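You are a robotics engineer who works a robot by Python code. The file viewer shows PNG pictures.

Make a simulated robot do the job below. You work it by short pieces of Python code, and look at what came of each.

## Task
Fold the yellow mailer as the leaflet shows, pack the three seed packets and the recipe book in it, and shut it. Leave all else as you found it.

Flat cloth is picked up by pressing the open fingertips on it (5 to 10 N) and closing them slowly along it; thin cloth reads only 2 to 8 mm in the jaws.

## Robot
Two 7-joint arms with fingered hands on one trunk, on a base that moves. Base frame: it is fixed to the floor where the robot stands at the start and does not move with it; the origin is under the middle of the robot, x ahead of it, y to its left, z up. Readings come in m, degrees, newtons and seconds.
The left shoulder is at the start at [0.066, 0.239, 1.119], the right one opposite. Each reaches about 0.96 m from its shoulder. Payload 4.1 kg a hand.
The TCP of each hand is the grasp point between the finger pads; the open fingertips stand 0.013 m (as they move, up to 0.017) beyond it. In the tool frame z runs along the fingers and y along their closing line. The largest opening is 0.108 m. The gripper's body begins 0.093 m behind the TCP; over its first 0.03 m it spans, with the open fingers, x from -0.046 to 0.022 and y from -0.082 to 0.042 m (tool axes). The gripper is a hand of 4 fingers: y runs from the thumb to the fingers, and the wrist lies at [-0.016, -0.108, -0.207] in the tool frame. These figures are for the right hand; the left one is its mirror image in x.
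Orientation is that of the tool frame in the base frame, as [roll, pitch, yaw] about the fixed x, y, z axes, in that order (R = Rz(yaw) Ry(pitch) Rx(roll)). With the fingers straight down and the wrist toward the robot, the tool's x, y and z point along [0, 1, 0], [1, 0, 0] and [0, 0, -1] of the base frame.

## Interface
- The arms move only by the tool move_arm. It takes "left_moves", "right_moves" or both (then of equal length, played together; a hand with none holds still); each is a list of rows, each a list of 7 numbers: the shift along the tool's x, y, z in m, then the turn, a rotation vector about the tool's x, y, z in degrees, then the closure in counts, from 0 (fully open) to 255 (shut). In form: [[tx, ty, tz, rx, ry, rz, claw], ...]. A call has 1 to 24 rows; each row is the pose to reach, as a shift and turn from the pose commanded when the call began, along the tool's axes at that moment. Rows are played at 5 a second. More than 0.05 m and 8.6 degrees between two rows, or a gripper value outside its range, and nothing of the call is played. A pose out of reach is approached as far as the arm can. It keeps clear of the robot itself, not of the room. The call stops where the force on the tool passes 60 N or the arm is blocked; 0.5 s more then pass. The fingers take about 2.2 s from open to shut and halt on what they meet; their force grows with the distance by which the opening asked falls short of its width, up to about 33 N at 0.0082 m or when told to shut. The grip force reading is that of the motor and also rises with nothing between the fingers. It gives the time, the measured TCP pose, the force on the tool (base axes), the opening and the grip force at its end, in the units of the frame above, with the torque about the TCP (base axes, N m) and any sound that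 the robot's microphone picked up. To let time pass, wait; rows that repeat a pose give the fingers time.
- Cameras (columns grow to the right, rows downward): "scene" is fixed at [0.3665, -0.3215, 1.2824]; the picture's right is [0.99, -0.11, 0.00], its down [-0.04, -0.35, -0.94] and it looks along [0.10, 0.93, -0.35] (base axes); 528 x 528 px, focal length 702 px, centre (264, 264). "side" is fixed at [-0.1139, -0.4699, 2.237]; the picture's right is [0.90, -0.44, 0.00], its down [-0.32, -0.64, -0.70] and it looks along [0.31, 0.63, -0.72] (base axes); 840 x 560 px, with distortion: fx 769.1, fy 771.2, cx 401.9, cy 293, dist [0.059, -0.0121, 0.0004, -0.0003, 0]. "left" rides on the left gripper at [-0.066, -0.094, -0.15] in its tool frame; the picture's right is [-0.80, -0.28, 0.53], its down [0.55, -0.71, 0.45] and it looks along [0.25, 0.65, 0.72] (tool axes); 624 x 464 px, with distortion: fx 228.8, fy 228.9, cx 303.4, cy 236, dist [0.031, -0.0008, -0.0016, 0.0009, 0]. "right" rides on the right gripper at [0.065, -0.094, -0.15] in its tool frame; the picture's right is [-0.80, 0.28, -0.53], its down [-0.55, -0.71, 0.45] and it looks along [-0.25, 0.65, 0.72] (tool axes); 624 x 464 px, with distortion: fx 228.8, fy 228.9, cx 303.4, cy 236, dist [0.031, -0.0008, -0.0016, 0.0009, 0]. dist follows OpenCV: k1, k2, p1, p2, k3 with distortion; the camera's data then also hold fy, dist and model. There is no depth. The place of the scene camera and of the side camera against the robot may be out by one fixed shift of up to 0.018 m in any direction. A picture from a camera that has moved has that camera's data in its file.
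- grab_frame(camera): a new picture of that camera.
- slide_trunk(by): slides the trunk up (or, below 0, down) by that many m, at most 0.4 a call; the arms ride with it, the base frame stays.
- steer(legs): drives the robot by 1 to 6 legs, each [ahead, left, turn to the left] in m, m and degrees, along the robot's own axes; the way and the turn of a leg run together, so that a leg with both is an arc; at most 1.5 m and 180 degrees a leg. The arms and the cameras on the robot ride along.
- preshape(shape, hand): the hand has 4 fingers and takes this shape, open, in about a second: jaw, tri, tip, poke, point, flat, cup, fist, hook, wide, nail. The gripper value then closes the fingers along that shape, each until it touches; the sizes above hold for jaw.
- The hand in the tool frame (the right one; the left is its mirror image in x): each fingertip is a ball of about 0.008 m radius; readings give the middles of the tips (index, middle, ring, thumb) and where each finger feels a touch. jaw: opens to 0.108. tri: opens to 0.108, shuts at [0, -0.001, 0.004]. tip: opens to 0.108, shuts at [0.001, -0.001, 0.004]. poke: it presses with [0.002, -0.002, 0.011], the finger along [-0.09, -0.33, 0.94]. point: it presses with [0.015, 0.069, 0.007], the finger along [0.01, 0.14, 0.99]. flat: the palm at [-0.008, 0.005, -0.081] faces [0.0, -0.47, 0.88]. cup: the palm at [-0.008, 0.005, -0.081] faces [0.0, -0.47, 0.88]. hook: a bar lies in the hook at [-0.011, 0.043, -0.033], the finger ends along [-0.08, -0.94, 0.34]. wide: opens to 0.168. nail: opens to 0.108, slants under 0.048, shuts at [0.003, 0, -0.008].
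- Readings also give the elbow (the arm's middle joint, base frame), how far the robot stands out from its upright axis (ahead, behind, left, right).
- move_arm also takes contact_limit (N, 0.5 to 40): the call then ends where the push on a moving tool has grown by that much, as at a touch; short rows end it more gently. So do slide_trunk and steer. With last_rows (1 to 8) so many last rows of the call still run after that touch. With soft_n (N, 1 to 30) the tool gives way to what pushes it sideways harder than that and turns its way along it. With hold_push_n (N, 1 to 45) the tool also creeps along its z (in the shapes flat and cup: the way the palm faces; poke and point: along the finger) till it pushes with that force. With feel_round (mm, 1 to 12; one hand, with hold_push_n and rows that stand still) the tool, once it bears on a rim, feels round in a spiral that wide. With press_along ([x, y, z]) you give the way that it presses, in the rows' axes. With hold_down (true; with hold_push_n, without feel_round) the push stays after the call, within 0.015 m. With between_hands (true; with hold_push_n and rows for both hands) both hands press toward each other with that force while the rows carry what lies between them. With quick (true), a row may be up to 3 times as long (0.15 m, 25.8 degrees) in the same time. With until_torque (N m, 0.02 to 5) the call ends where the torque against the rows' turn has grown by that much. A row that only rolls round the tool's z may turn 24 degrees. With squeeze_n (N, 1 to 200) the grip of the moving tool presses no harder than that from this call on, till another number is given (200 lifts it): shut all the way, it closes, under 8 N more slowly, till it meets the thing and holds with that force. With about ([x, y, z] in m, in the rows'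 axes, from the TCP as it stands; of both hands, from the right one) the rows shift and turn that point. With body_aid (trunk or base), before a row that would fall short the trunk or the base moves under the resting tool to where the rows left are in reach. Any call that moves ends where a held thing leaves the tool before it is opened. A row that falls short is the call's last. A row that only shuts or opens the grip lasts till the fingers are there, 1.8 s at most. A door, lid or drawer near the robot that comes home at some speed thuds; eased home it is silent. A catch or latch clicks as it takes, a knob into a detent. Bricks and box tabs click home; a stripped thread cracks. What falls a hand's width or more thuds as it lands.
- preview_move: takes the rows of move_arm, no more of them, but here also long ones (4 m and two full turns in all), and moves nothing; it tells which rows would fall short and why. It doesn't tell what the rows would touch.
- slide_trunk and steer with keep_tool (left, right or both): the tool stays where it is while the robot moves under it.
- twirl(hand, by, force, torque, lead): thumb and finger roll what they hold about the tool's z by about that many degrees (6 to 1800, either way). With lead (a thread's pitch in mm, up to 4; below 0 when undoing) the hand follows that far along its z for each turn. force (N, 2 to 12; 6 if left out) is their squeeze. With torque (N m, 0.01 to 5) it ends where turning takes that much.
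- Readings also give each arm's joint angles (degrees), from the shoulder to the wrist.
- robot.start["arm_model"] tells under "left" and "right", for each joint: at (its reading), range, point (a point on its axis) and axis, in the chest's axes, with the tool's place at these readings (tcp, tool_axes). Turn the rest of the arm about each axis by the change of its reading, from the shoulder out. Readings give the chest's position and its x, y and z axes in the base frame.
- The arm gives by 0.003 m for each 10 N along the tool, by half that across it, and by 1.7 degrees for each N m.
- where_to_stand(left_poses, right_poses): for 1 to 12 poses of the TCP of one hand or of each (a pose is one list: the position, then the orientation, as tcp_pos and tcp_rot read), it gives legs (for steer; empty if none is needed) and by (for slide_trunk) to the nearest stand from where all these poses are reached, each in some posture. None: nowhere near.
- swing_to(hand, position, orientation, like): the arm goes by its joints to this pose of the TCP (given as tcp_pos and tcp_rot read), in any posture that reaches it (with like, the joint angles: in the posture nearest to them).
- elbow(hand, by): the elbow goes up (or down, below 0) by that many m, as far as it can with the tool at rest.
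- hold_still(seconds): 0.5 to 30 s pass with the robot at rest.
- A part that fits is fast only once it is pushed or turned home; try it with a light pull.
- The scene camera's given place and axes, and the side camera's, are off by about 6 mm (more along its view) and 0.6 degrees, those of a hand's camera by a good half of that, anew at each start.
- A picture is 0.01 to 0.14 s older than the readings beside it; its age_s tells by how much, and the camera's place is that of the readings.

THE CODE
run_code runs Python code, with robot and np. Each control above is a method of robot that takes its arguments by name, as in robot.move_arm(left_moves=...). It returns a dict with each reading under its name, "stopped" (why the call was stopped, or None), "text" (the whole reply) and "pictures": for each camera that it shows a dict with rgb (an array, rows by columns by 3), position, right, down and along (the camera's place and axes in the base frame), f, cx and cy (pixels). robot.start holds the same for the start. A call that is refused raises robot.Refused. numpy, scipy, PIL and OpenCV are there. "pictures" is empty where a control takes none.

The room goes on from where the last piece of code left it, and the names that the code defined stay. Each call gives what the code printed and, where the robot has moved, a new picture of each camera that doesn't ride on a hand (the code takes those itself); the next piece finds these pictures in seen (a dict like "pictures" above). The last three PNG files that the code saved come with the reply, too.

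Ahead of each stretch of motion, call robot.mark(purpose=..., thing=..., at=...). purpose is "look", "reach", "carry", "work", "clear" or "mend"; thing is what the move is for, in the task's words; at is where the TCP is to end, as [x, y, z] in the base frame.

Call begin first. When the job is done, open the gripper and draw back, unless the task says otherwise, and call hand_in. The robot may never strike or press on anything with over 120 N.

Request:
begin()

```text
The code runs in /workdir/runs/start0.
t: 0.0
left_tcp_pos: [0.4506, 0.5011, 0.9924]
left_tcp_rot: [-179.9, 0.1, 90.0]
left_wrist_force: [0.7, -0.3, -0.7]
left_torque: [0.0, 0.02, 0.0]
left_width: 0.1076
left_grasp_force: 0.0
left_shape: jaw
left_fingertips: [[-0.0088, 0.0613, 0.0038], [0.0097, 0.0615, 0.0034], [0.0276, 0.0619, -0.0007], [0.0073, -0.0612, 0.0019]]
left_joint angles: [-9.8, 73.9, 32.7, 134.8, 73.3, -86.4, 32.5]
left_elbow: [0.0594, 0.6118, 1.0275]
right_tcp_pos: [0.5529, 0.1, 1.0018]
right_tcp_rot: [-179.9, 0.2, 90.0]
right_wrist_force: [0.0, -0.4, -0.8]
right_torque: [-0.02, -0.03, 0.01]
right_width: 0.1078
right_grasp_force: 0.1
right_shape: jaw
right_fingertips: [[0.0095, 0.0607, 0.0039], [-0.0098, 0.0614, 0.0037], [-0.0283, 0.0619, 0.0004], [-0.0071, -0.0615, 0.0019]]
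right_joint angles: [93.4, 25.7, -61.7, 97.8, -120.4, 99.7, -95.0]
right_elbow: [0.4752, -0.2466, 1.1815]
trunk travel left (down, up): [-0.625, 0.315]
robot x, y, heading: [-0.0023, -0.0006, -0.1]
stands out: [0.635, 0.289, 0.693, 0.321]
chest position: [0.0043, 0.002, 1.118]
chest axes: [[1.0, 0.0, -0.0032], [0.0, 1.0, -0.0023], [0.0032, 0.0023, 1.0]]
at 0 s; pictures: scene, side
```

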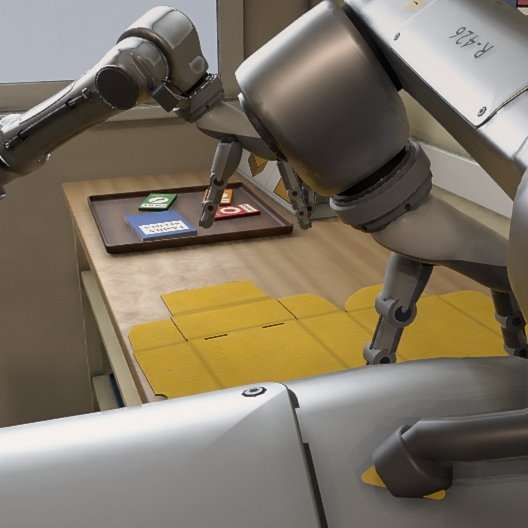

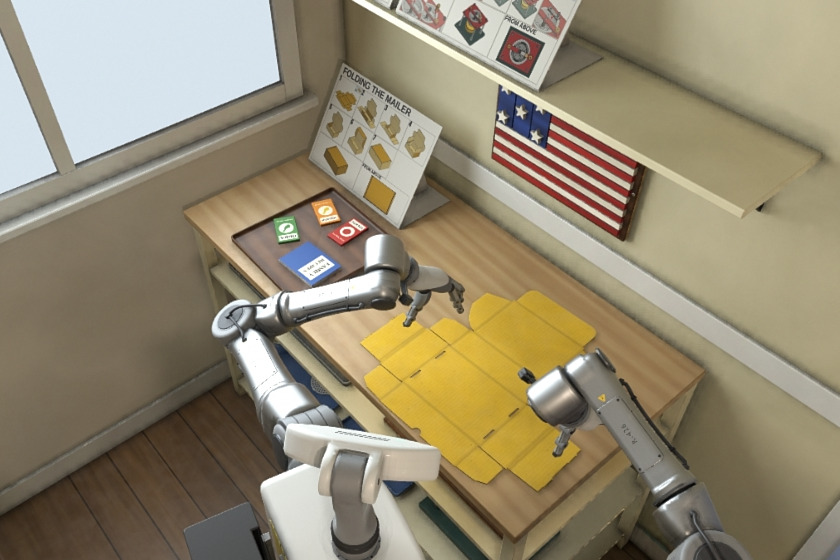

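```python
from PIL import Image
import json
print(robot.start.keys())
for k,v in robot.start.items():
    if k not in('pictures','text'): print(k, v)
pics={}
for c in ['scene','side','left','right']:
    r=robot.grab_frame(camera=c)
    p=r['pictures'][c]; pics[c]=p
    print(c,{k:v for k,v in p.items() if k!='rgb'})
    Image.fromarray(p['rgb']).save(f'{c}0.png')
im=Image.fromarray(pics['side']['rgb']).crop((295,50,455,240)).resize((960,1140),Image.LANCZOS); im.save('leaf.png')
Image.fromarray(pics['left']['rgb']).resize((1248,928),Image.LANCZOS).save('l.png')
Image.fromarray(pics['right']['rgb']).resize((1248,928),Image.LANCZOS).save('r.png')
```

```text
dict_keys(['stopped', 'text', 't', 'left_tcp_pos', 'left_tcp_rot', 'left_wrist_force', 'left_torque', 'left_width', 'left_grasp_force', 'left_shape', 'left_fingertips', 'left_joint angles', 'left_elbow', 'right_tcp_pos', 'right_tcp_rot', 'right_wrist_force', 'right_torque', 'right_width', 'right_grasp_force', 'right_shape', 'right_fingertips', 'right_joint angles', 'right_elbow', 'trunk travel left (down, up)', 'robot x, y, heading', 'stands out', 'chest position', 'chest axes', 'pictures', 'arm_model'])
stopped None
t 0.0
left_tcp_pos [0.4506, 0.5011, 0.9924]
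left_tcp_rot [-179.9, 0.1, 90.0]
left_wrist_force [0.7, -0.3, -0.7]
left_torque [0.0, 0.02, 0.0]
left_width 0.1076
left_grasp_force 0.0
left_shape jaw
left_fingertips [[-0.0088, 0.0613, 0.0038], [0.0097, 0.0615, 0.0034], [0.0276, 0.0619, -0.0007], [0.0073, -0.0612, 0.0019]]
left_joint angles [-9.8, 73.9, 32.7, 134.8, 73.3, -86.4, 32.5]
left_elbow [0.0594, 0.6118, 1.0275]
right_tcp_pos [0.5529, 0.1, 1.0018]
right_tcp_rot [-179.9, 0.2, 90.0]
right_wrist_force [0.0, -0.4, -0.8]
right_torque [-0.02, -0.03, 0.01]
right_width 0.1078
right_grasp_force 0.1
right_shape jaw
right_fingertips [[0.0095, 0.0607, 0.0039], [-0.0098, 0.0614, 0.0037], [-0.0283, 0.0619, 0.0004], [-0.0071, -0.0615, 0.0019]]
right_joint angles [93.4, 25.7, -61.7, 97.8, -120.4, 99.7, -95.0]
right_elbow [0.4752, -0.2466, 1.1815]
trunk travel left (down, up) [-0.625, 0.315]
robot x, y, heading [-0.0023, -0.0006, -0.1]
stands out [0.635, 0.289, 0.693, 0.321]
chest position [0.0043, 0.002, 1.118]
chest axes [[1.0, 0.0, -0.0032], [0.0, 1.0, -0.0023], [0.0032, 0.0023, 1.0]]
arm_model {'left': {'at': [-9.77, 73.89, 32.71, 134.79, 73.27, -86.42, 32.54], 'range': [[-66.0, 170.0], [-23.0, 147.0], [-147.0, 147.0], [2.0, 144.0], [-164.0, 164.0], [-115.0, 115.0], [-172.0, 172.0]], 'point': [[0.0664, 0.1631, 0.0009], [0.0627, 0.2366, 0.0013], [0.0521, 0.3468, -0.0294], [0.0559, 0.6099, -0.0893], [0.1486, 0.5788, -0.0384], [0.3352, 0.5128, 0.0859], [0.3686, 0.5129, 0.0422]], 'axis': [[0.001, -0.9547, -0.2977], [0.986, 0.0505, -0.1588], [0.0923, -0.959, 0.2679], [0.416, -0.2073, -0.8854], [-0.7071, 0.5385, -0.4583], [-0.4278, -0.8418, -0.329], [-0.606, -0.0029, 0.7954]], 'slides': [False, False, False, False, False, False, False], 'tcp': [0.4445, 0.4973, -0.1205], 'tool_axes': [[0.0, 1.0, 0.0037], [1.0, 0.0, 0.0053], [0.0053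, 0.0037, -1.0]]}, 'right': {'at': [93.39, 25.65, -61.67, 97.8, -120.37, 99.71, -94.97], 'range': [[-66.0, 170.0], [-23.0, 147.0], [-147.0, 147.0], [2.0, 144.0], [-164.0, 164.0], [-115.0, 115.0], [-172.0, 172.0]], 'point': [[0.0664, -0.1682, 0.0001], [0.088, -0.235, 0.0221], [0.2014, -0.2492, 0.0338], [0.4691, -0.2516, 0.0677], [0.4968, -0.1477, 0.0918], [0.4374, 0.0784, 0.095], [0.4708, 0.0786, 0.0512]], 'axis': [[-0.0009, -0.956, 0.2933], [0.0622, -0.2928, -0.9541], [0.9871, -0.1236, 0.1023], [-0.1249, -0.1923, 0.9734], [-0.0343, 0.9813, 0.1894], [-0.7924, 0.0888, -0.6036], [0.6062, 0.0028, -0.7953]], 'slides': [False, False, False, False, False, False, False], 'tcp': [0.5468, 0.0953, -0.1113], 'tool_axes': [[0.0001, 1.0, 0.0037], [1.0, -0.0001, 0.0054], [0.0054, 0.0037, -1.0]]}}
scene {'position': array([ 0.3665, -0.3215,  1.2824]), 'right': array([ 0.994 , -0.1091,  0.    ]), 'down': array([-0.0387, -0.3522, -0.9351]), 'along': array([ 0.1021,  0.9295, -0.3543]), 'f': 701.6, 'cx': 264.0, 'cy': 264.0, 'age_s': 0.077}
side {'position': array([-0.1139, -0.4699,  2.237 ]), 'right': array([ 0.8972, -0.4417,  0.    ]), 'down': array([-0.3166, -0.6431, -0.6973]), 'along': array([ 0.308 ,  0.6256, -0.7168]), 'f': 769.1, 'cx': 401.9, 'cy': 293.0, 'fy': 771.2, 'dist': array([ 0.059 , -0.0121,  0.0004, -0.0003,  0.    ]), 'model': 'radial', 'age_s': 0.056}
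left {'position': array([0.3578, 0.4375, 1.1433]), 'right': array([-0.2842, -0.7982, -0.5311]), 'down': array([-0.7058,  0.5491, -0.4476]), 'along': array([ 0.6489,  0.2477, -0.7194]), 'f': 228.8, 'cx': 303.4, 'cy': 236.0, 'fy': 228.9, 'dist': array([ 0.031 , -0.0008, -0.0016,  0.0009,  0.    ]), 'model': 'radial', 'age_s': 0.046}
right {'position': array([0.4602, 0.1647, 1.1521]), 'right': array([ 0.2825, -0.7985,  0.5317]), 'down': array([-0.7073, -0.5478, -0.4468]), 'along': array([ 0.6481, -0.2498, -0.7195]), 'f': 228.8, 'cx': 303.4, 'cy': 236.0, 'fy': 228.9, 'dist': array([ 0.031 , -0.0008, -0.0016,  0.0009,  0.    ]), 'model': 'radial', 'age_s': 0.04}
at 0 s; pictures: leaf.png, l.png, r.png
```

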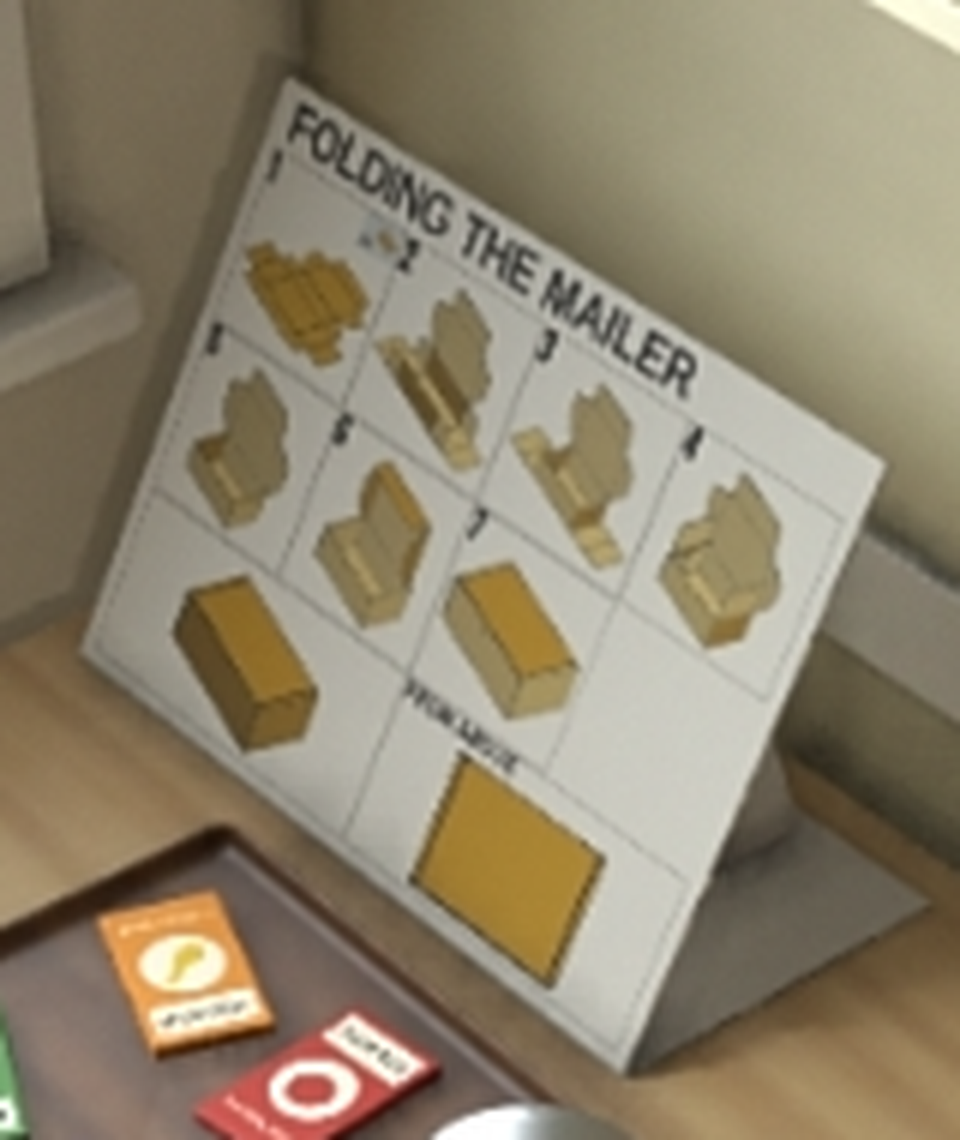

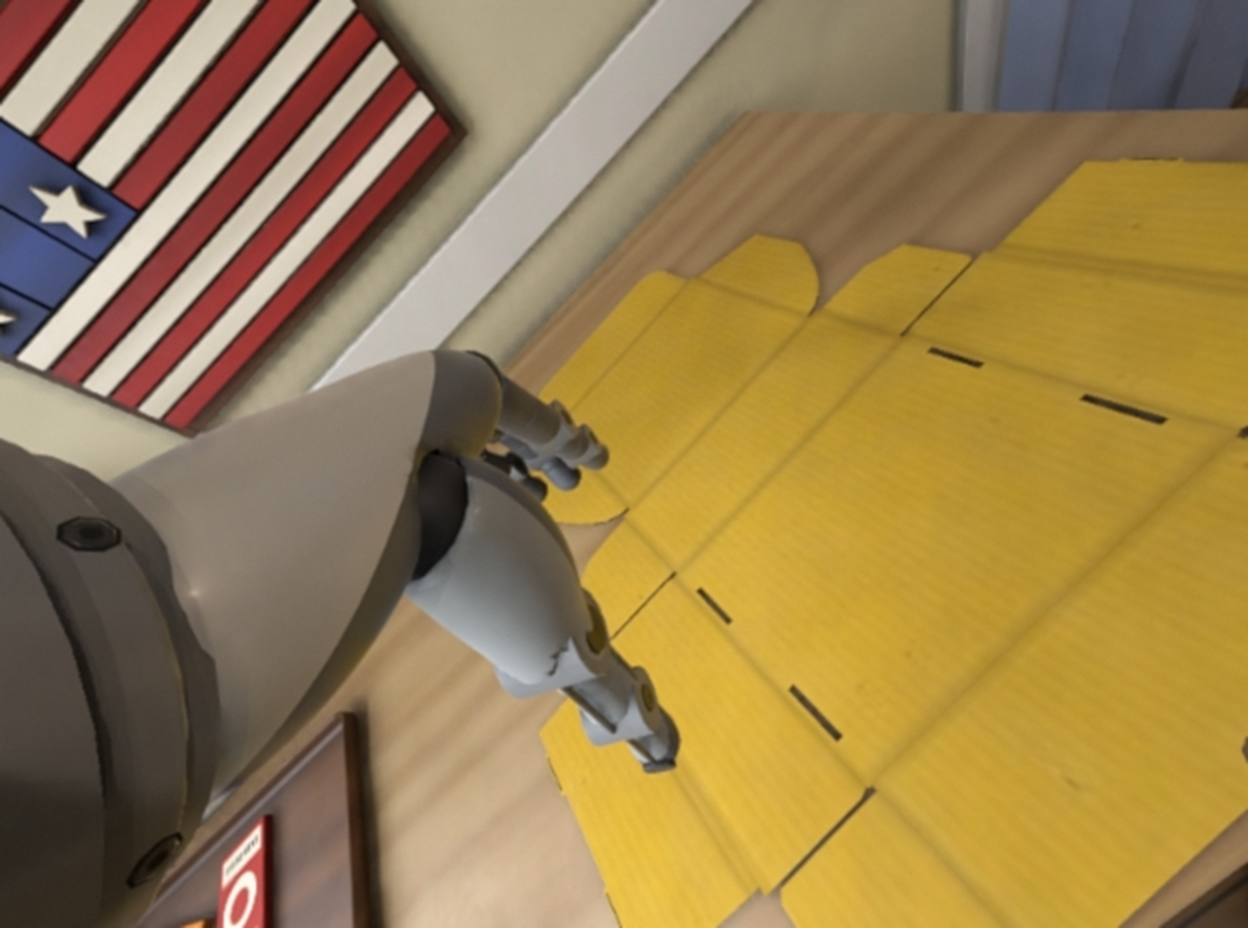

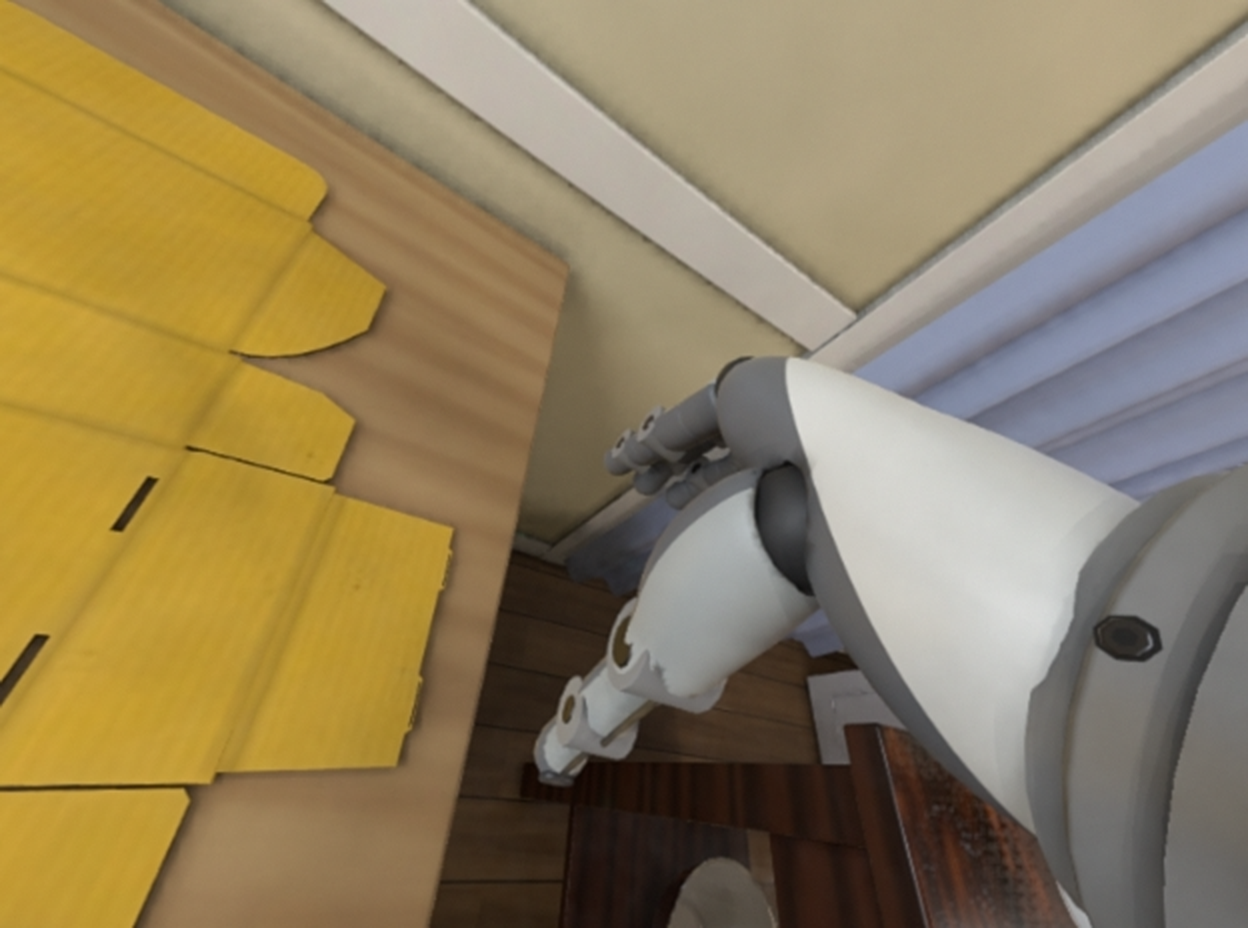

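```python
import cv2
from scipy.spatial.transform import Rotation as Rot
def K_(p): return np.array([[p['f'],0,p['cx']],[0,p.get('fy',p['f']),p['cy']],[0,0,1.]])
def D_(p): return np.array(p.get('dist',np.zeros(5)),float)
def Rc(p):
    M=np.array([p['right'],p['down'],p['along']],float); u,s,vt=np.linalg.svd(M); return u@vt
def ray(p,uv):
    n=cv2.undistortPointsIter(np.array(uv,float).reshape(-1,1,2),K_(p),D_(p),None,None,(3,100,1e-9)).reshape(-1,2)
    d=np.c_[n,np.ones(len(n))]@Rc(p); return d/np.linalg.norm(d,axis=1,keepdims=True)
def onz(p,uv,z):
    d=ray(p,uv); o=np.array(p['position']); t=(z-o[2])/d[:,2]; return o+d*t[:,None]
def proj(p,P):
    P=np.array(P,float).reshape(-1,3); c=(P-np.array(p['position']))@Rc(p).T
    uv,_=cv2.projectPoints(c,np.zeros(3),np.zeros(3),K_(p),D_(p)); return uv.reshape(-1,2)
def tri(obs):
    A=np.zeros((3,3));b=np.zeros(3)
    for p,uv in obs:
        d=ray(p,uv)[0];M=np.eye(3)-np.outer(d,d);A+=M;b+=M@np.array(p['position'])
    X=np.linalg.solve(A,b); return X,[np.round(proj(p,X)[0]-np.array(uv),1) for p,uv in obs]
def crop(p,box,s,name):
    Image.fromarray(p['rgb']).crop(box).resize((int((box[2]-box[0])*s),int((box[3]-box[1])*s)),Image.BICUBIC).save(name)
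crop(pics['side'],(340,270,620,510),4,'a.png')
crop(pics['scene'],(40,150,528,420),2.5,'b.png')
crop(pics['side'],(220,170,400,310),6,'c.png')
```

```text
at 0 s; pictures: a.png, b.png, c.png
```

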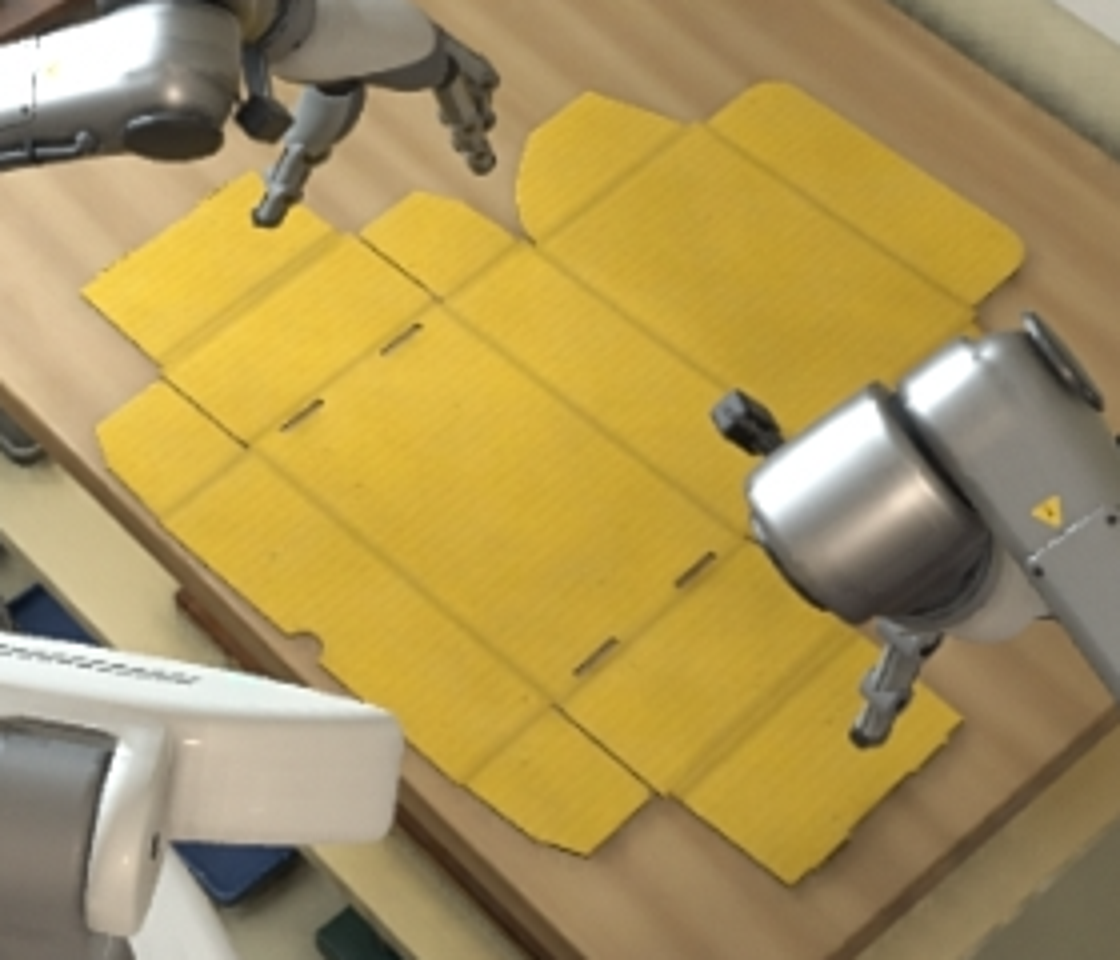

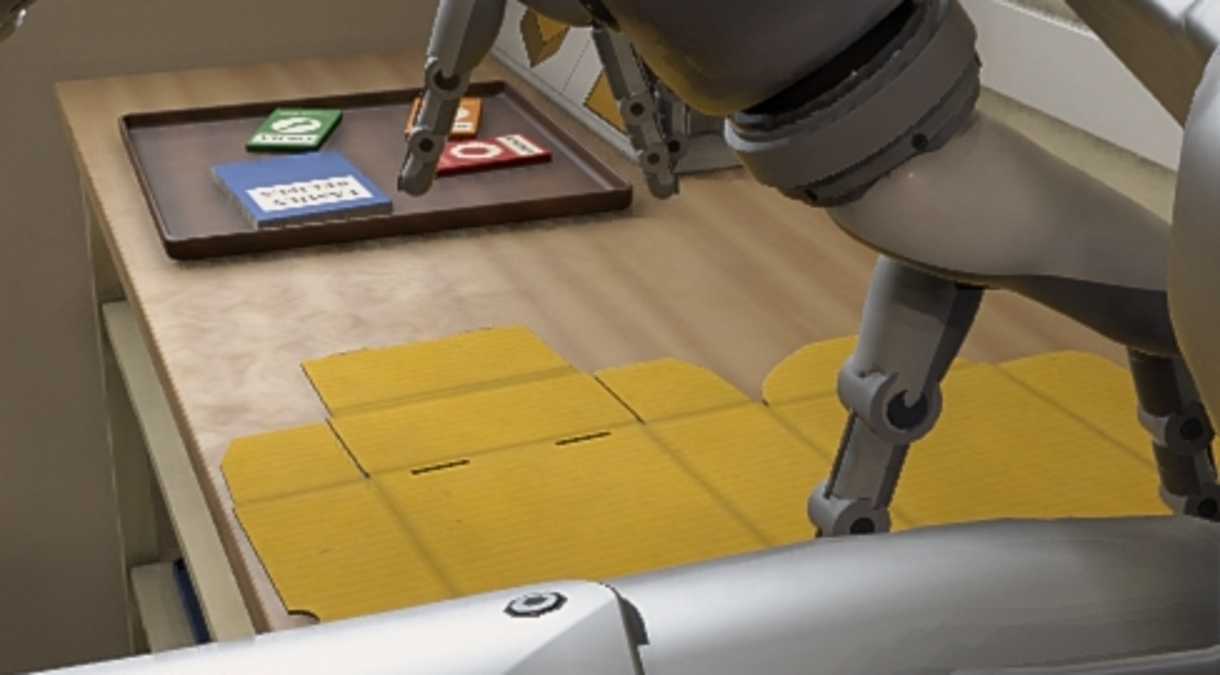

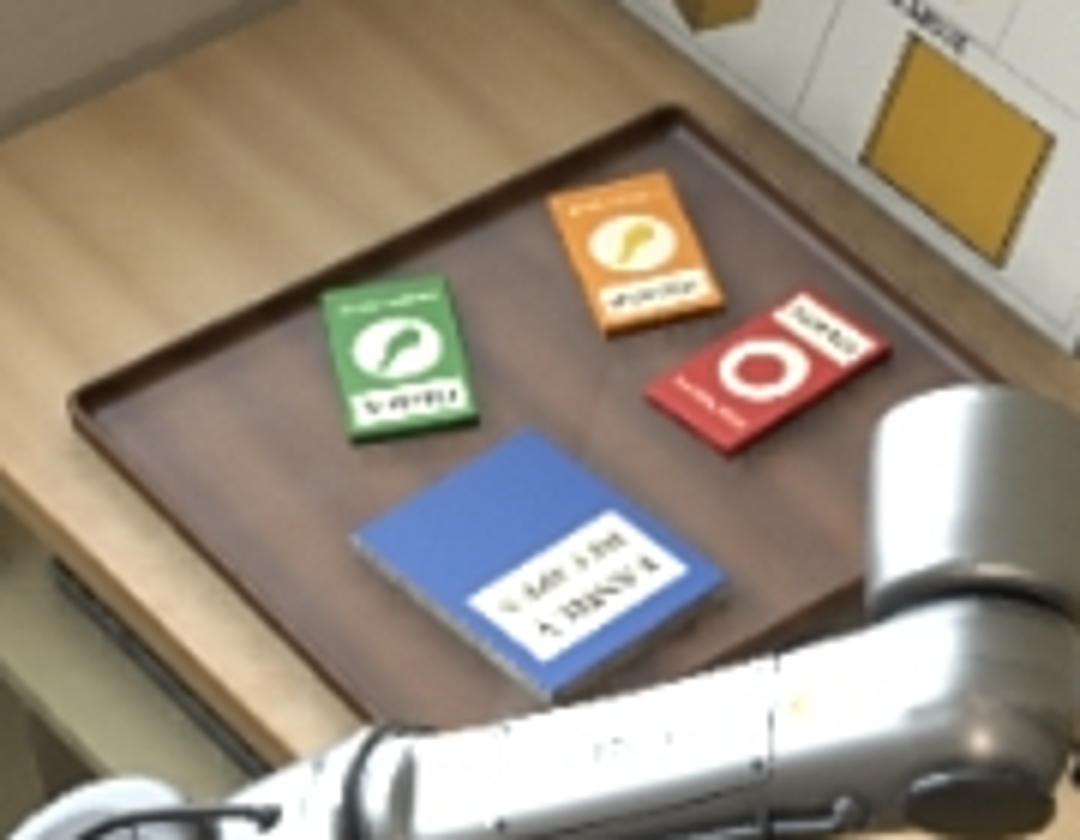

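```python
S,Sc,L,Rr=pics['side'],pics['scene'],pics['left'],pics['right']
sa=lambda u,v:(340+u/4-.5,270+v/4-.5)
sb=lambda u,v:(40+u/2.5-.5,150+v/2.5-.5)
h=lambda u,v:(u/2-.5,v/2-.5)
F={'FL':[(S,sa(250,447)),(L,h(873,790)),(Sc,sb(368,477))],
'BL':[(S,sa(441,300)),(L,h(675,574)),(Sc,sb(642,421))],
'BR':[(L,h(902,335)),(Rr,h(187,448)),(S,sa(752,537))],
'FR':[(L,h(1243,432)),(S,sa(553,705))],
'slotRB_b':[(L,h(930,350)),(Rr,h(153,478)),(S,sa(714,554))],
'slotRB_f':[(L,h(982,365)),(Rr,h(116,530)),(S,sa(677,586))],
'slotRF_b':[(L,h(1082,398)),(Rr,h(41,635)),(S,sa(615,640))],
'RinnerB':[(L,h(1085,162)),(Rr,h(453,527)),(S,sa(963,718))],
'wingR':[(L,h(757,235)),(Rr,h(386,288))],
'earRB':[(L,h(905,244)),(Rr,h(355,422))],
'tablecorner':[(L,h(745,111)),(Rr,h(570,267)),(S,(704,371))],
}
for k,o in F.items():
    X,e=tri(o);print(k,X.round(4),e)
    if len(o)>2 and o[0][0] is L: print('    hands only',tri(o[:2])[0].round(4))
```

```text
FL [0.3553 0.4721 0.8795] [array([ 2.1, -1.3]), array([2.4, 6.5]), array([-0.7,  1.7])]
BL [0.4949 0.5128 0.8836] [array([0.8, 0.3]), array([-3.4, -3.2]), array([-4.7,  2. ])]
BR [0.5743 0.3029 0.8509] [array([ 0.5, -1.5]), array([-7.5, -7.8]), array([0.5, 4.5])]
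    hands only [0.5781 0.2988 0.8389]
FR [0.4251 0.2638 0.8597] [array([1.1, 1.1]), array([ 0.5, -0.2])]
slotRB_b [0.5506 0.3011 0.8524] [array([ 0.8, -1.4]), array([-10.3,  -7.5]), array([1.3, 4.4])]
    hands only [0.555  0.2965 0.8394]
slotRB_f [0.5214 0.2918 0.8535] [array([ 1.2, -1.6]), array([-11.8,  -7.1]), array([1.4, 4.2])]
    hands only [0.5251 0.2869 0.8405]
slotRF_b [0.4748 0.2778 0.8525] [array([ 2.7, -1.6]), array([-14.7,  -6.7]), array([1.6, 4. ])]
    hands only [0.4773 0.2725 0.8393]
RinnerB [0.6095 0.1591 0.8541] [array([ 2.8, -4.4]), array([-4.7, -4.5]), array([0.2, 3.6])]
    hands only [0.617  0.1505 0.8385]
wingR [0.7759 0.3042 0.8395] [array([1.1, 0.9]), array([ 0.4, -1.6])]
earRB [0.6488 0.2465 0.8397] [array([1.6, 0.9]), array([ 0.5, -1.9])]
tablecorner [0.9837 0.2067 0.8459] [array([-0.1, -0.5]), array([-1.4, -4.9]), array([0.6, 5. ])]
    hands only [0.9981 0.1999 0.8339]
at 0 s; pictures: none, as the robot has not moved
```

```python
def ortho(p,z,x0,x1,y0,y1,s=2000,grid=0.05,name=None):
    # image: up = +x, left = +y
    H=int((x1-x0)*s);W=int((y1-y0)*s)
    xs=x1-(np.arange(H)+.5)/s; ys=y1-(np.arange(W)+.5)/s
    X,Y=np.meshgrid(xs,ys,indexing='ij');P=np.stack([X,Y,np.full_like(X,z)],-1).reshape(-1,3)
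    c=(P-np.array(p['position']))@Rc(p).T
    zz=np.maximum(c[:,2],1e-3);x=c[:,0]/zz;y=c[:,1]/zz;k=D_(p);r2=x*x+y*y
    f=1+k[0]*r2+k[1]*r2*r2+k[4]*r2**3
    u=(x*f+2*k[2]*x*y+k[3]*(r2+2*x*x))*p['f']+p['cx'];v=(y*f+k[2]*(r2+2*y*y)+2*k[3]*x*y)*p.get('fy',p['f'])+p['cy']
    u[(c[:,2]<0.01)|(r2>6)]=-10
    im=cv2.remap(p['rgb'],u.reshape(H,W).astype('f4'),v.reshape(H,W).astype('f4'),cv2.INTER_CUBIC)
    if grid:
        im=im.copy()
        for gx in np.arange(np.ceil(x0/grid),x1/grid)*grid:
            r=int((x1-gx)*s);cv2.putText(im,f'{gx:.2f}',(2,r-2),0,0.45,(255,255,255),1)
            for gy in np.arange(np.ceil(y0/grid),y1/grid)*grid:
                cv2.drawMarker(im,(int((y1-gy)*s),r),(0,0,255),0,7,1)
        for gy in np.arange(np.ceil(y0/grid),y1/grid)*grid:
            cv2.putText(im,f'{gy:.2f}',(int((y1-gy)*s)-15,14),0,0.45,(255,255,255),1)
    if name: Image.fromarray(im).save(name)
    return im
ortho(L,0.839,0.25,0.9,0.05,0.75,1600,name='a.png')
ortho(Rr,0.839,0.25,0.9,0.05,0.75,1600,name='b.png')
ortho(S,0.839,0.25,0.9,0.05,0.75,1600,name='c.png');
```

```text
at 0 s; pictures: a.png, b.png, c.png
```

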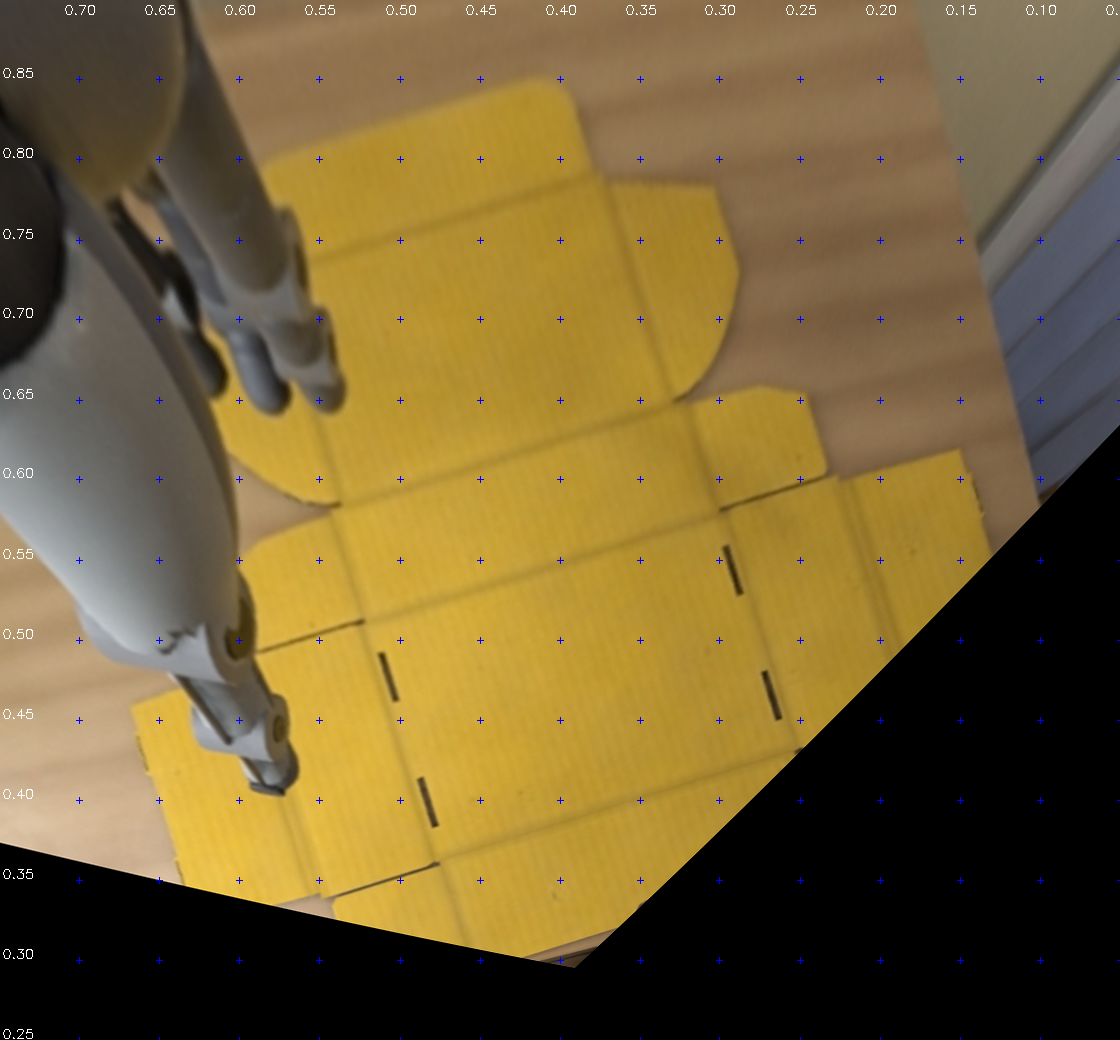

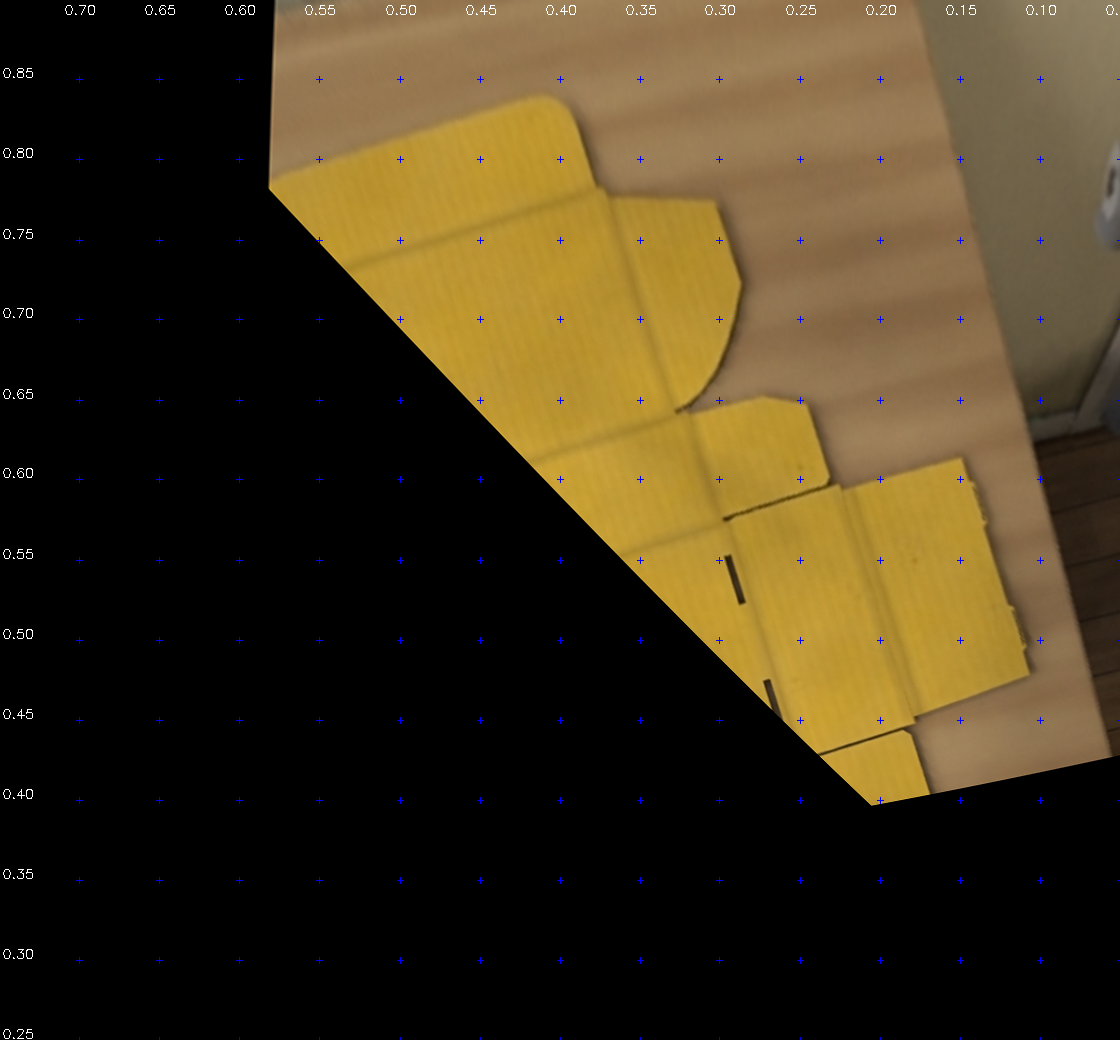

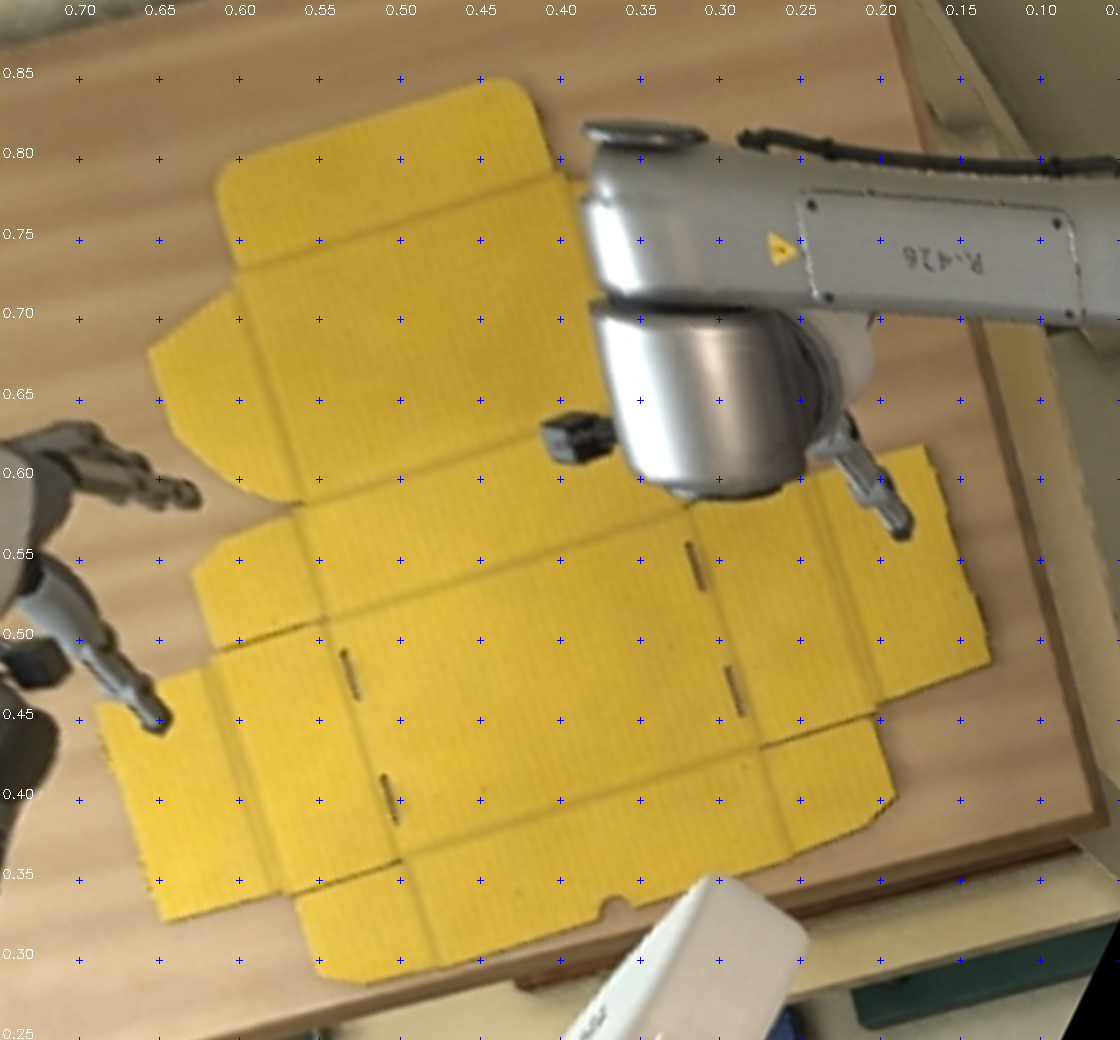

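```python
def grab(c,n=1):
    acc=None
    for i in range(n):
        p=robot.grab_frame(camera=c)['pictures'][c]
        acc=p['rgb'].astype(float) if acc is None else acc+p['rgb']
    p=dict(p);p['rgb']=np.clip(acc/n+.5,0,255).astype('u1');return p
S0,Sc0,L0,R0=[grab(c,8) for c in ['side','scene','left','right']]
crop(R0,(80,70,260,420),4,'a.png')
crop(Sc0,(115,265,375,410),5,'b.png')
crop(L0,(250,340,460,464),6,'c.png')
```

```text
at 0 s; pictures: a.png, b.png, c.png
```

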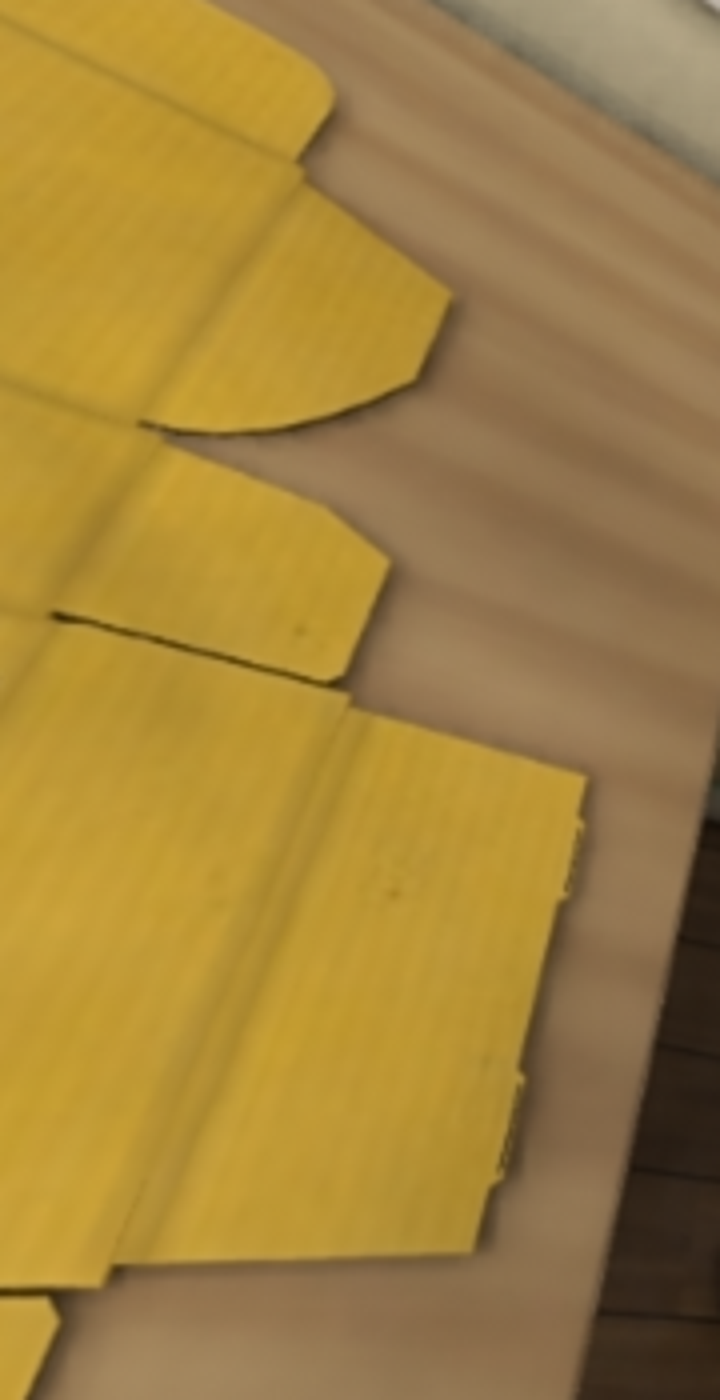

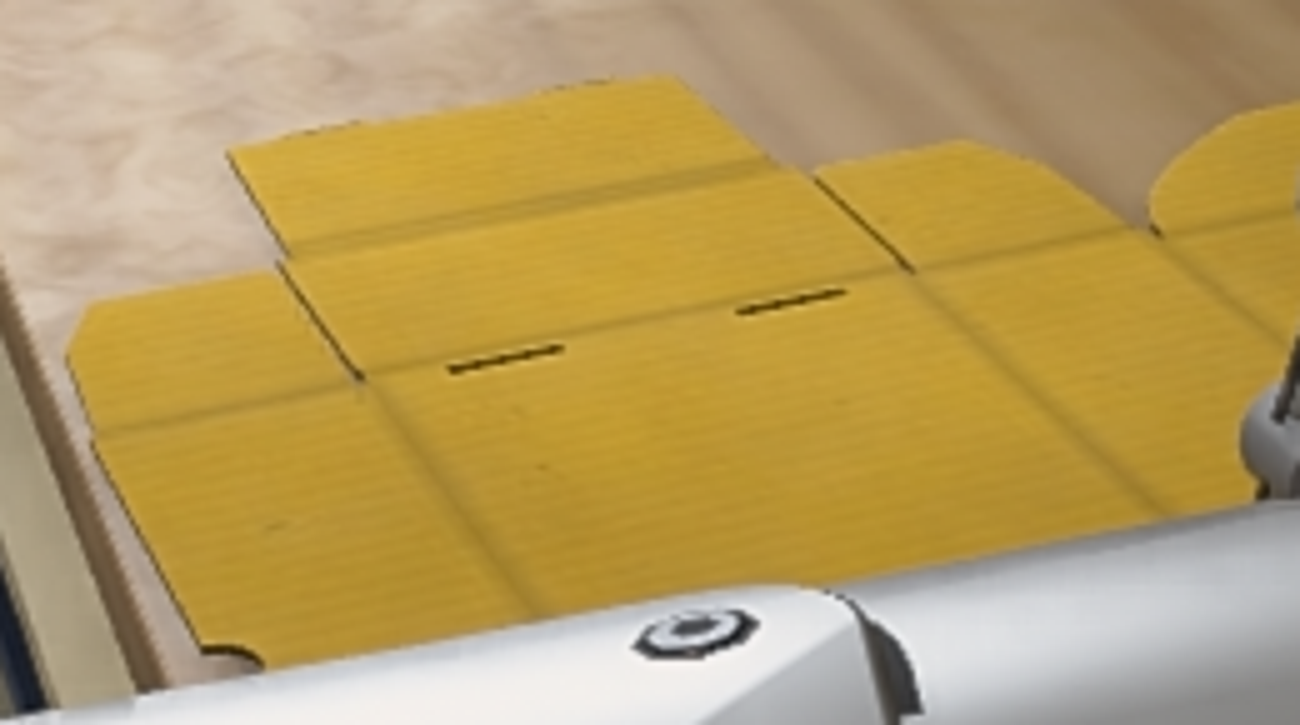

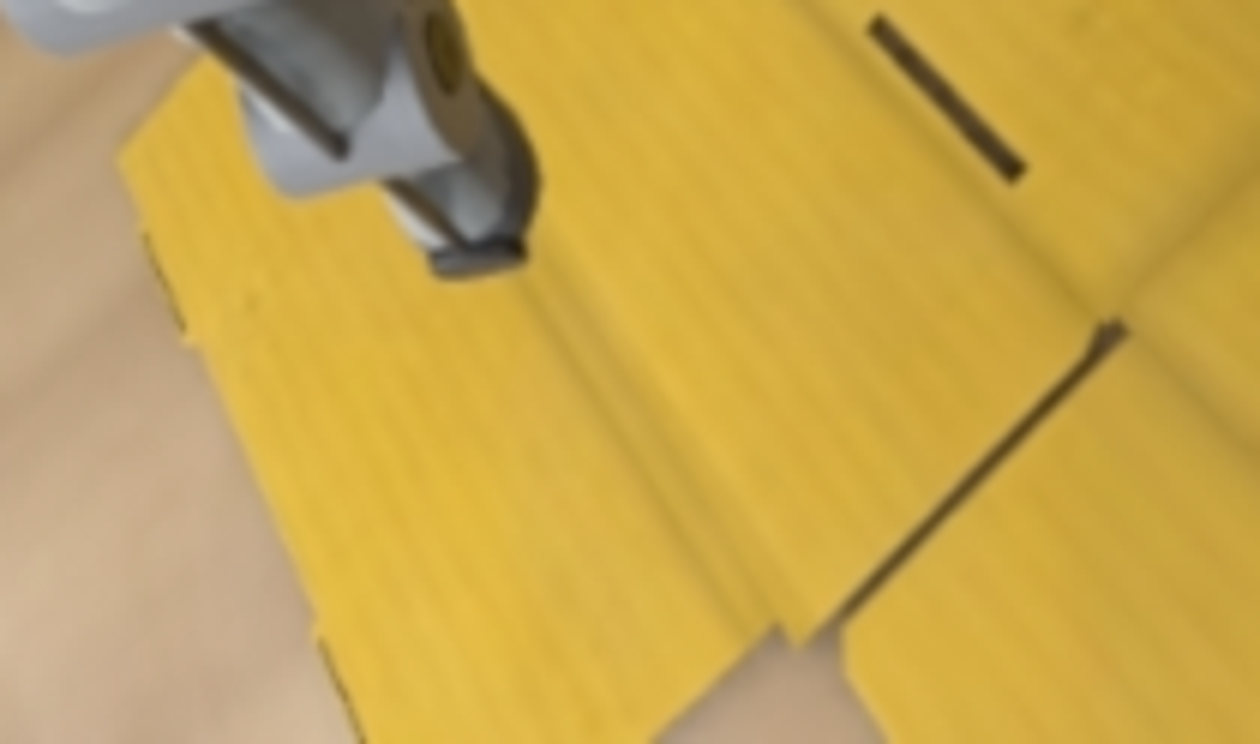

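```python
import time
from scipy.optimize import least_squares
ra=lambda u,v:(80+u/4-.5,70+v/4-.5)
sc5=lambda u,v:(115+u/5-.5,265+v/5-.5)
lc=lambda u,v:(250+u/6-.5,340+v/6-.5)
cams0={'S':S0,'C':Sc0,'L':L0,'R':R0}
F={'FL':dict(S=sa(250,447),L=lc(1120,324),C=sc5(364,381)),
'BL':dict(S=sa(441,300),L=h(675,574),C=sc5(914,272)),
'BR':dict(L=h(902,335),R=ra(52,614)),
'FR':dict(L=h(1243,432),S=sa(553,705)),
'sRB_b':dict(L=h(930,350),R=h(153,478),S=sa(714,554)),
'sRB_f':dict(L=h(982,365),R=h(116,530),S=sa(677,586)),
'sRF_b':dict(L=h(1082,398),R=h(41,635),S=sa(615,640)),
'sRF_f':dict(L=h(1166,420),S=sa(575,674)),
'sLF_f':dict(L=lc(1021,179),S=sa(283,430),C=sc5(449,370)),
'sLF_b':dict(L=lc(874,20),S=sa(322,401),C=sc5(564,348)),
'sLB_f':dict(L=h(728,622),S=sa(382,353),C=sc5(738,313)),
'sLB_b':dict(L=h(700,590),S=sa(421,325),C=sc5(845,291)),
'inRB':dict(L=h(1085,162),R=ra(587,775),S=sa(963,718)),
'inRF':dict(R=ra(474,1252),S=sa(790,884)),
'inLB':dict(L=lc(117,160),C=sc5(677,75),S=sa(254,171)),
'inLF':dict(C=sc5(227,151),S=sa(81,290)),
'outLF':dict(L=lc(797,650),C=sc5(280,262),S=sa(163,375)),
'outRF':dict(R=ra(105,1287),S=sa(663,797)),
'wingR':dict(L=h(757,235),R=ra(454,294)),
'wingR0':dict(L=h(697,279),R=ra(303,178)),
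'earRB':dict(L=h(905,244),R=ra(391,563)),
'lidR':dict(L=h(808,314),R=ra(139,423)),
'lidL':dict(L=h(626,511),C=sc5(1162,236),S=sa(535,243)),
}
def corr(p,d):
    q=dict(p);R=Rc(p);R2=Rot.from_rotvec(d[3:]).as_matrix()@R
    q['position']=np.array(p['position'])+d[:3]@R;q['right'],q['down'],q['along']=R2;return q
names=list(F)
def unpack(x):
    sh=x[24:27];cs={}
    for i,k in enumerate('SCLR'):
        cs[k]=corr(cams0[k],x[6*i:6*i+6])
        if k in 'SC': cs[k]['position']=cs[k]['position']+sh
    return cs,x[27],x[28:].reshape(-1,2)
def res(x):
    cs,z,P=unpack(x);r=[]
    for n,xy in zip(names,P):
        for k,uv in F[n].items(): r+=list((proj(cs[k],[*xy,z])[0]-uv)/0.4)
    for i,k in enumerate('SCLR'):
        s=1 if k in 'SC' else .55
        r+=list(x[6*i:6*i+3]/(np.array([.0035,.0035,.006])*s))+list(x[6*i+3:6*i+6]/(np.radians(.4)*s))
    r+=list(x[24:27]/.009)
    return np.array(r)
x0=np.r_[np.zeros(27),0.839,np.concatenate([onz(cams0[list(F[n])[0]],list(F[n].values())[0],.839)[0,:2] for n in names])]
sol=least_squares(res,x0,x_scale='jac');cs,zt,P=unpack(sol.x)
print('z',zt,'rms',np.sqrt(np.mean(sol.fun**2)));print(sol.x[:24].reshape(4,6).round(4),sol.x[24:27].round(4))
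PP=dict(zip(names,P))
c0=(PP['FL']+PP['FR']+PP['BL']+PP['BR'])/4
vb=(PP['FL']+PP['BL']+PP['inLB']+PP['inLF']-PP['FR']-PP['BR']-PP['inRB']-PP['inRF']);th0=np.arctan2(-vb[0],vb[1]);print(c0,np.degrees(th0))
R2=np.array([[np.cos(th0),np.sin(th0)],[-np.sin(th0),np.cos(th0)]])
for n in names: print(n,((R2@(PP[n]-c0))*1000).round(1))
```

```text
z 0.8462316169801078 rms 0.6398377461826457
[[ 0.001   0.0008 -0.0038  0.0012  0.0011 -0.0013]
 [ 0.0006  0.0023  0.005   0.0138  0.0053  0.0001]
 [ 0.0016  0.0004 -0.0026 -0.0024 -0.0035  0.0018]
 [-0.0004 -0.0021 -0.0016 -0.0001 -0.0003 -0.0048]] [ 0.0061 -0.0072 -0.0163]
[0.46661336 0.38484151] 17.35987024474364
FL [-77.4 115.2]
BL [ 77.4 115.4]
BR [  77.5 -114.8]
FR [ -77.6 -115.7]
sRB_b [  55.3 -110.6]
sRB_f [  24.5 -110.6]
sRF_b [ -24.8 -110. ]
sRF_f [ -56.  -110.9]
sLF_f [-55.9 110.9]
sLF_b [-24.5 110.5]
sLB_f [ 25.2 111.6]
sLB_b [ 55.1 110.6]
inRB [  69.8 -265.9]
inRF [ -70.2 -266.1]
inLB [ 69.8 266.3]
inLF [-70.3 267.2]
outLF [-77.1 189.7]
outRF [ -77.7 -190.5]
wingR [ 266.  -169.3]
wingR0 [ 289.8 -106.8]
earRB [ 128.9 -185.5]
lidR [ 150. -107.]
lidL [150.3 109. ]
at 0 s; pictures: none, as the robot has not moved
```

```python
def Tm(R,p):
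    T=np.eye(4);T[:3,:3]=R;T[:3,3]=p;return T
def Rz(d): return Rot.from_euler('z',d,degrees=True).as_matrix()
def Ry(d): return Rot.from_euler('y',d,degrees=True).as_matrix()
def Rx(d): return Rot.from_euler('x',d,degrees=True).as_matrix()
TB=Tm(Rz(np.degrees(th0)),[*c0,zt])
def inframe(p,T):
    q=dict(p);R=T[:3,:3];q['position']=R.T@(np.array(p['position'])-T[:3,3]);q['right'],q['down'],q['along']=Rc(p)@R;return q
ortho(inframe(cs['L'],TB),0,-0.18,0.40,-0.3,0.3,2000,0.02,name='a.png')
ortho(inframe(cs['S'],TB),0,-0.18,0.40,-0.3,0.3,2000,0.02,name='b.png')
ortho(inframe(cs['R'],TB),0,-0.18,0.40,-0.35,0.05,2000,0.02,name='c.png');
```

```text
at 0 s; pictures: a.png, b.png, c.png
```

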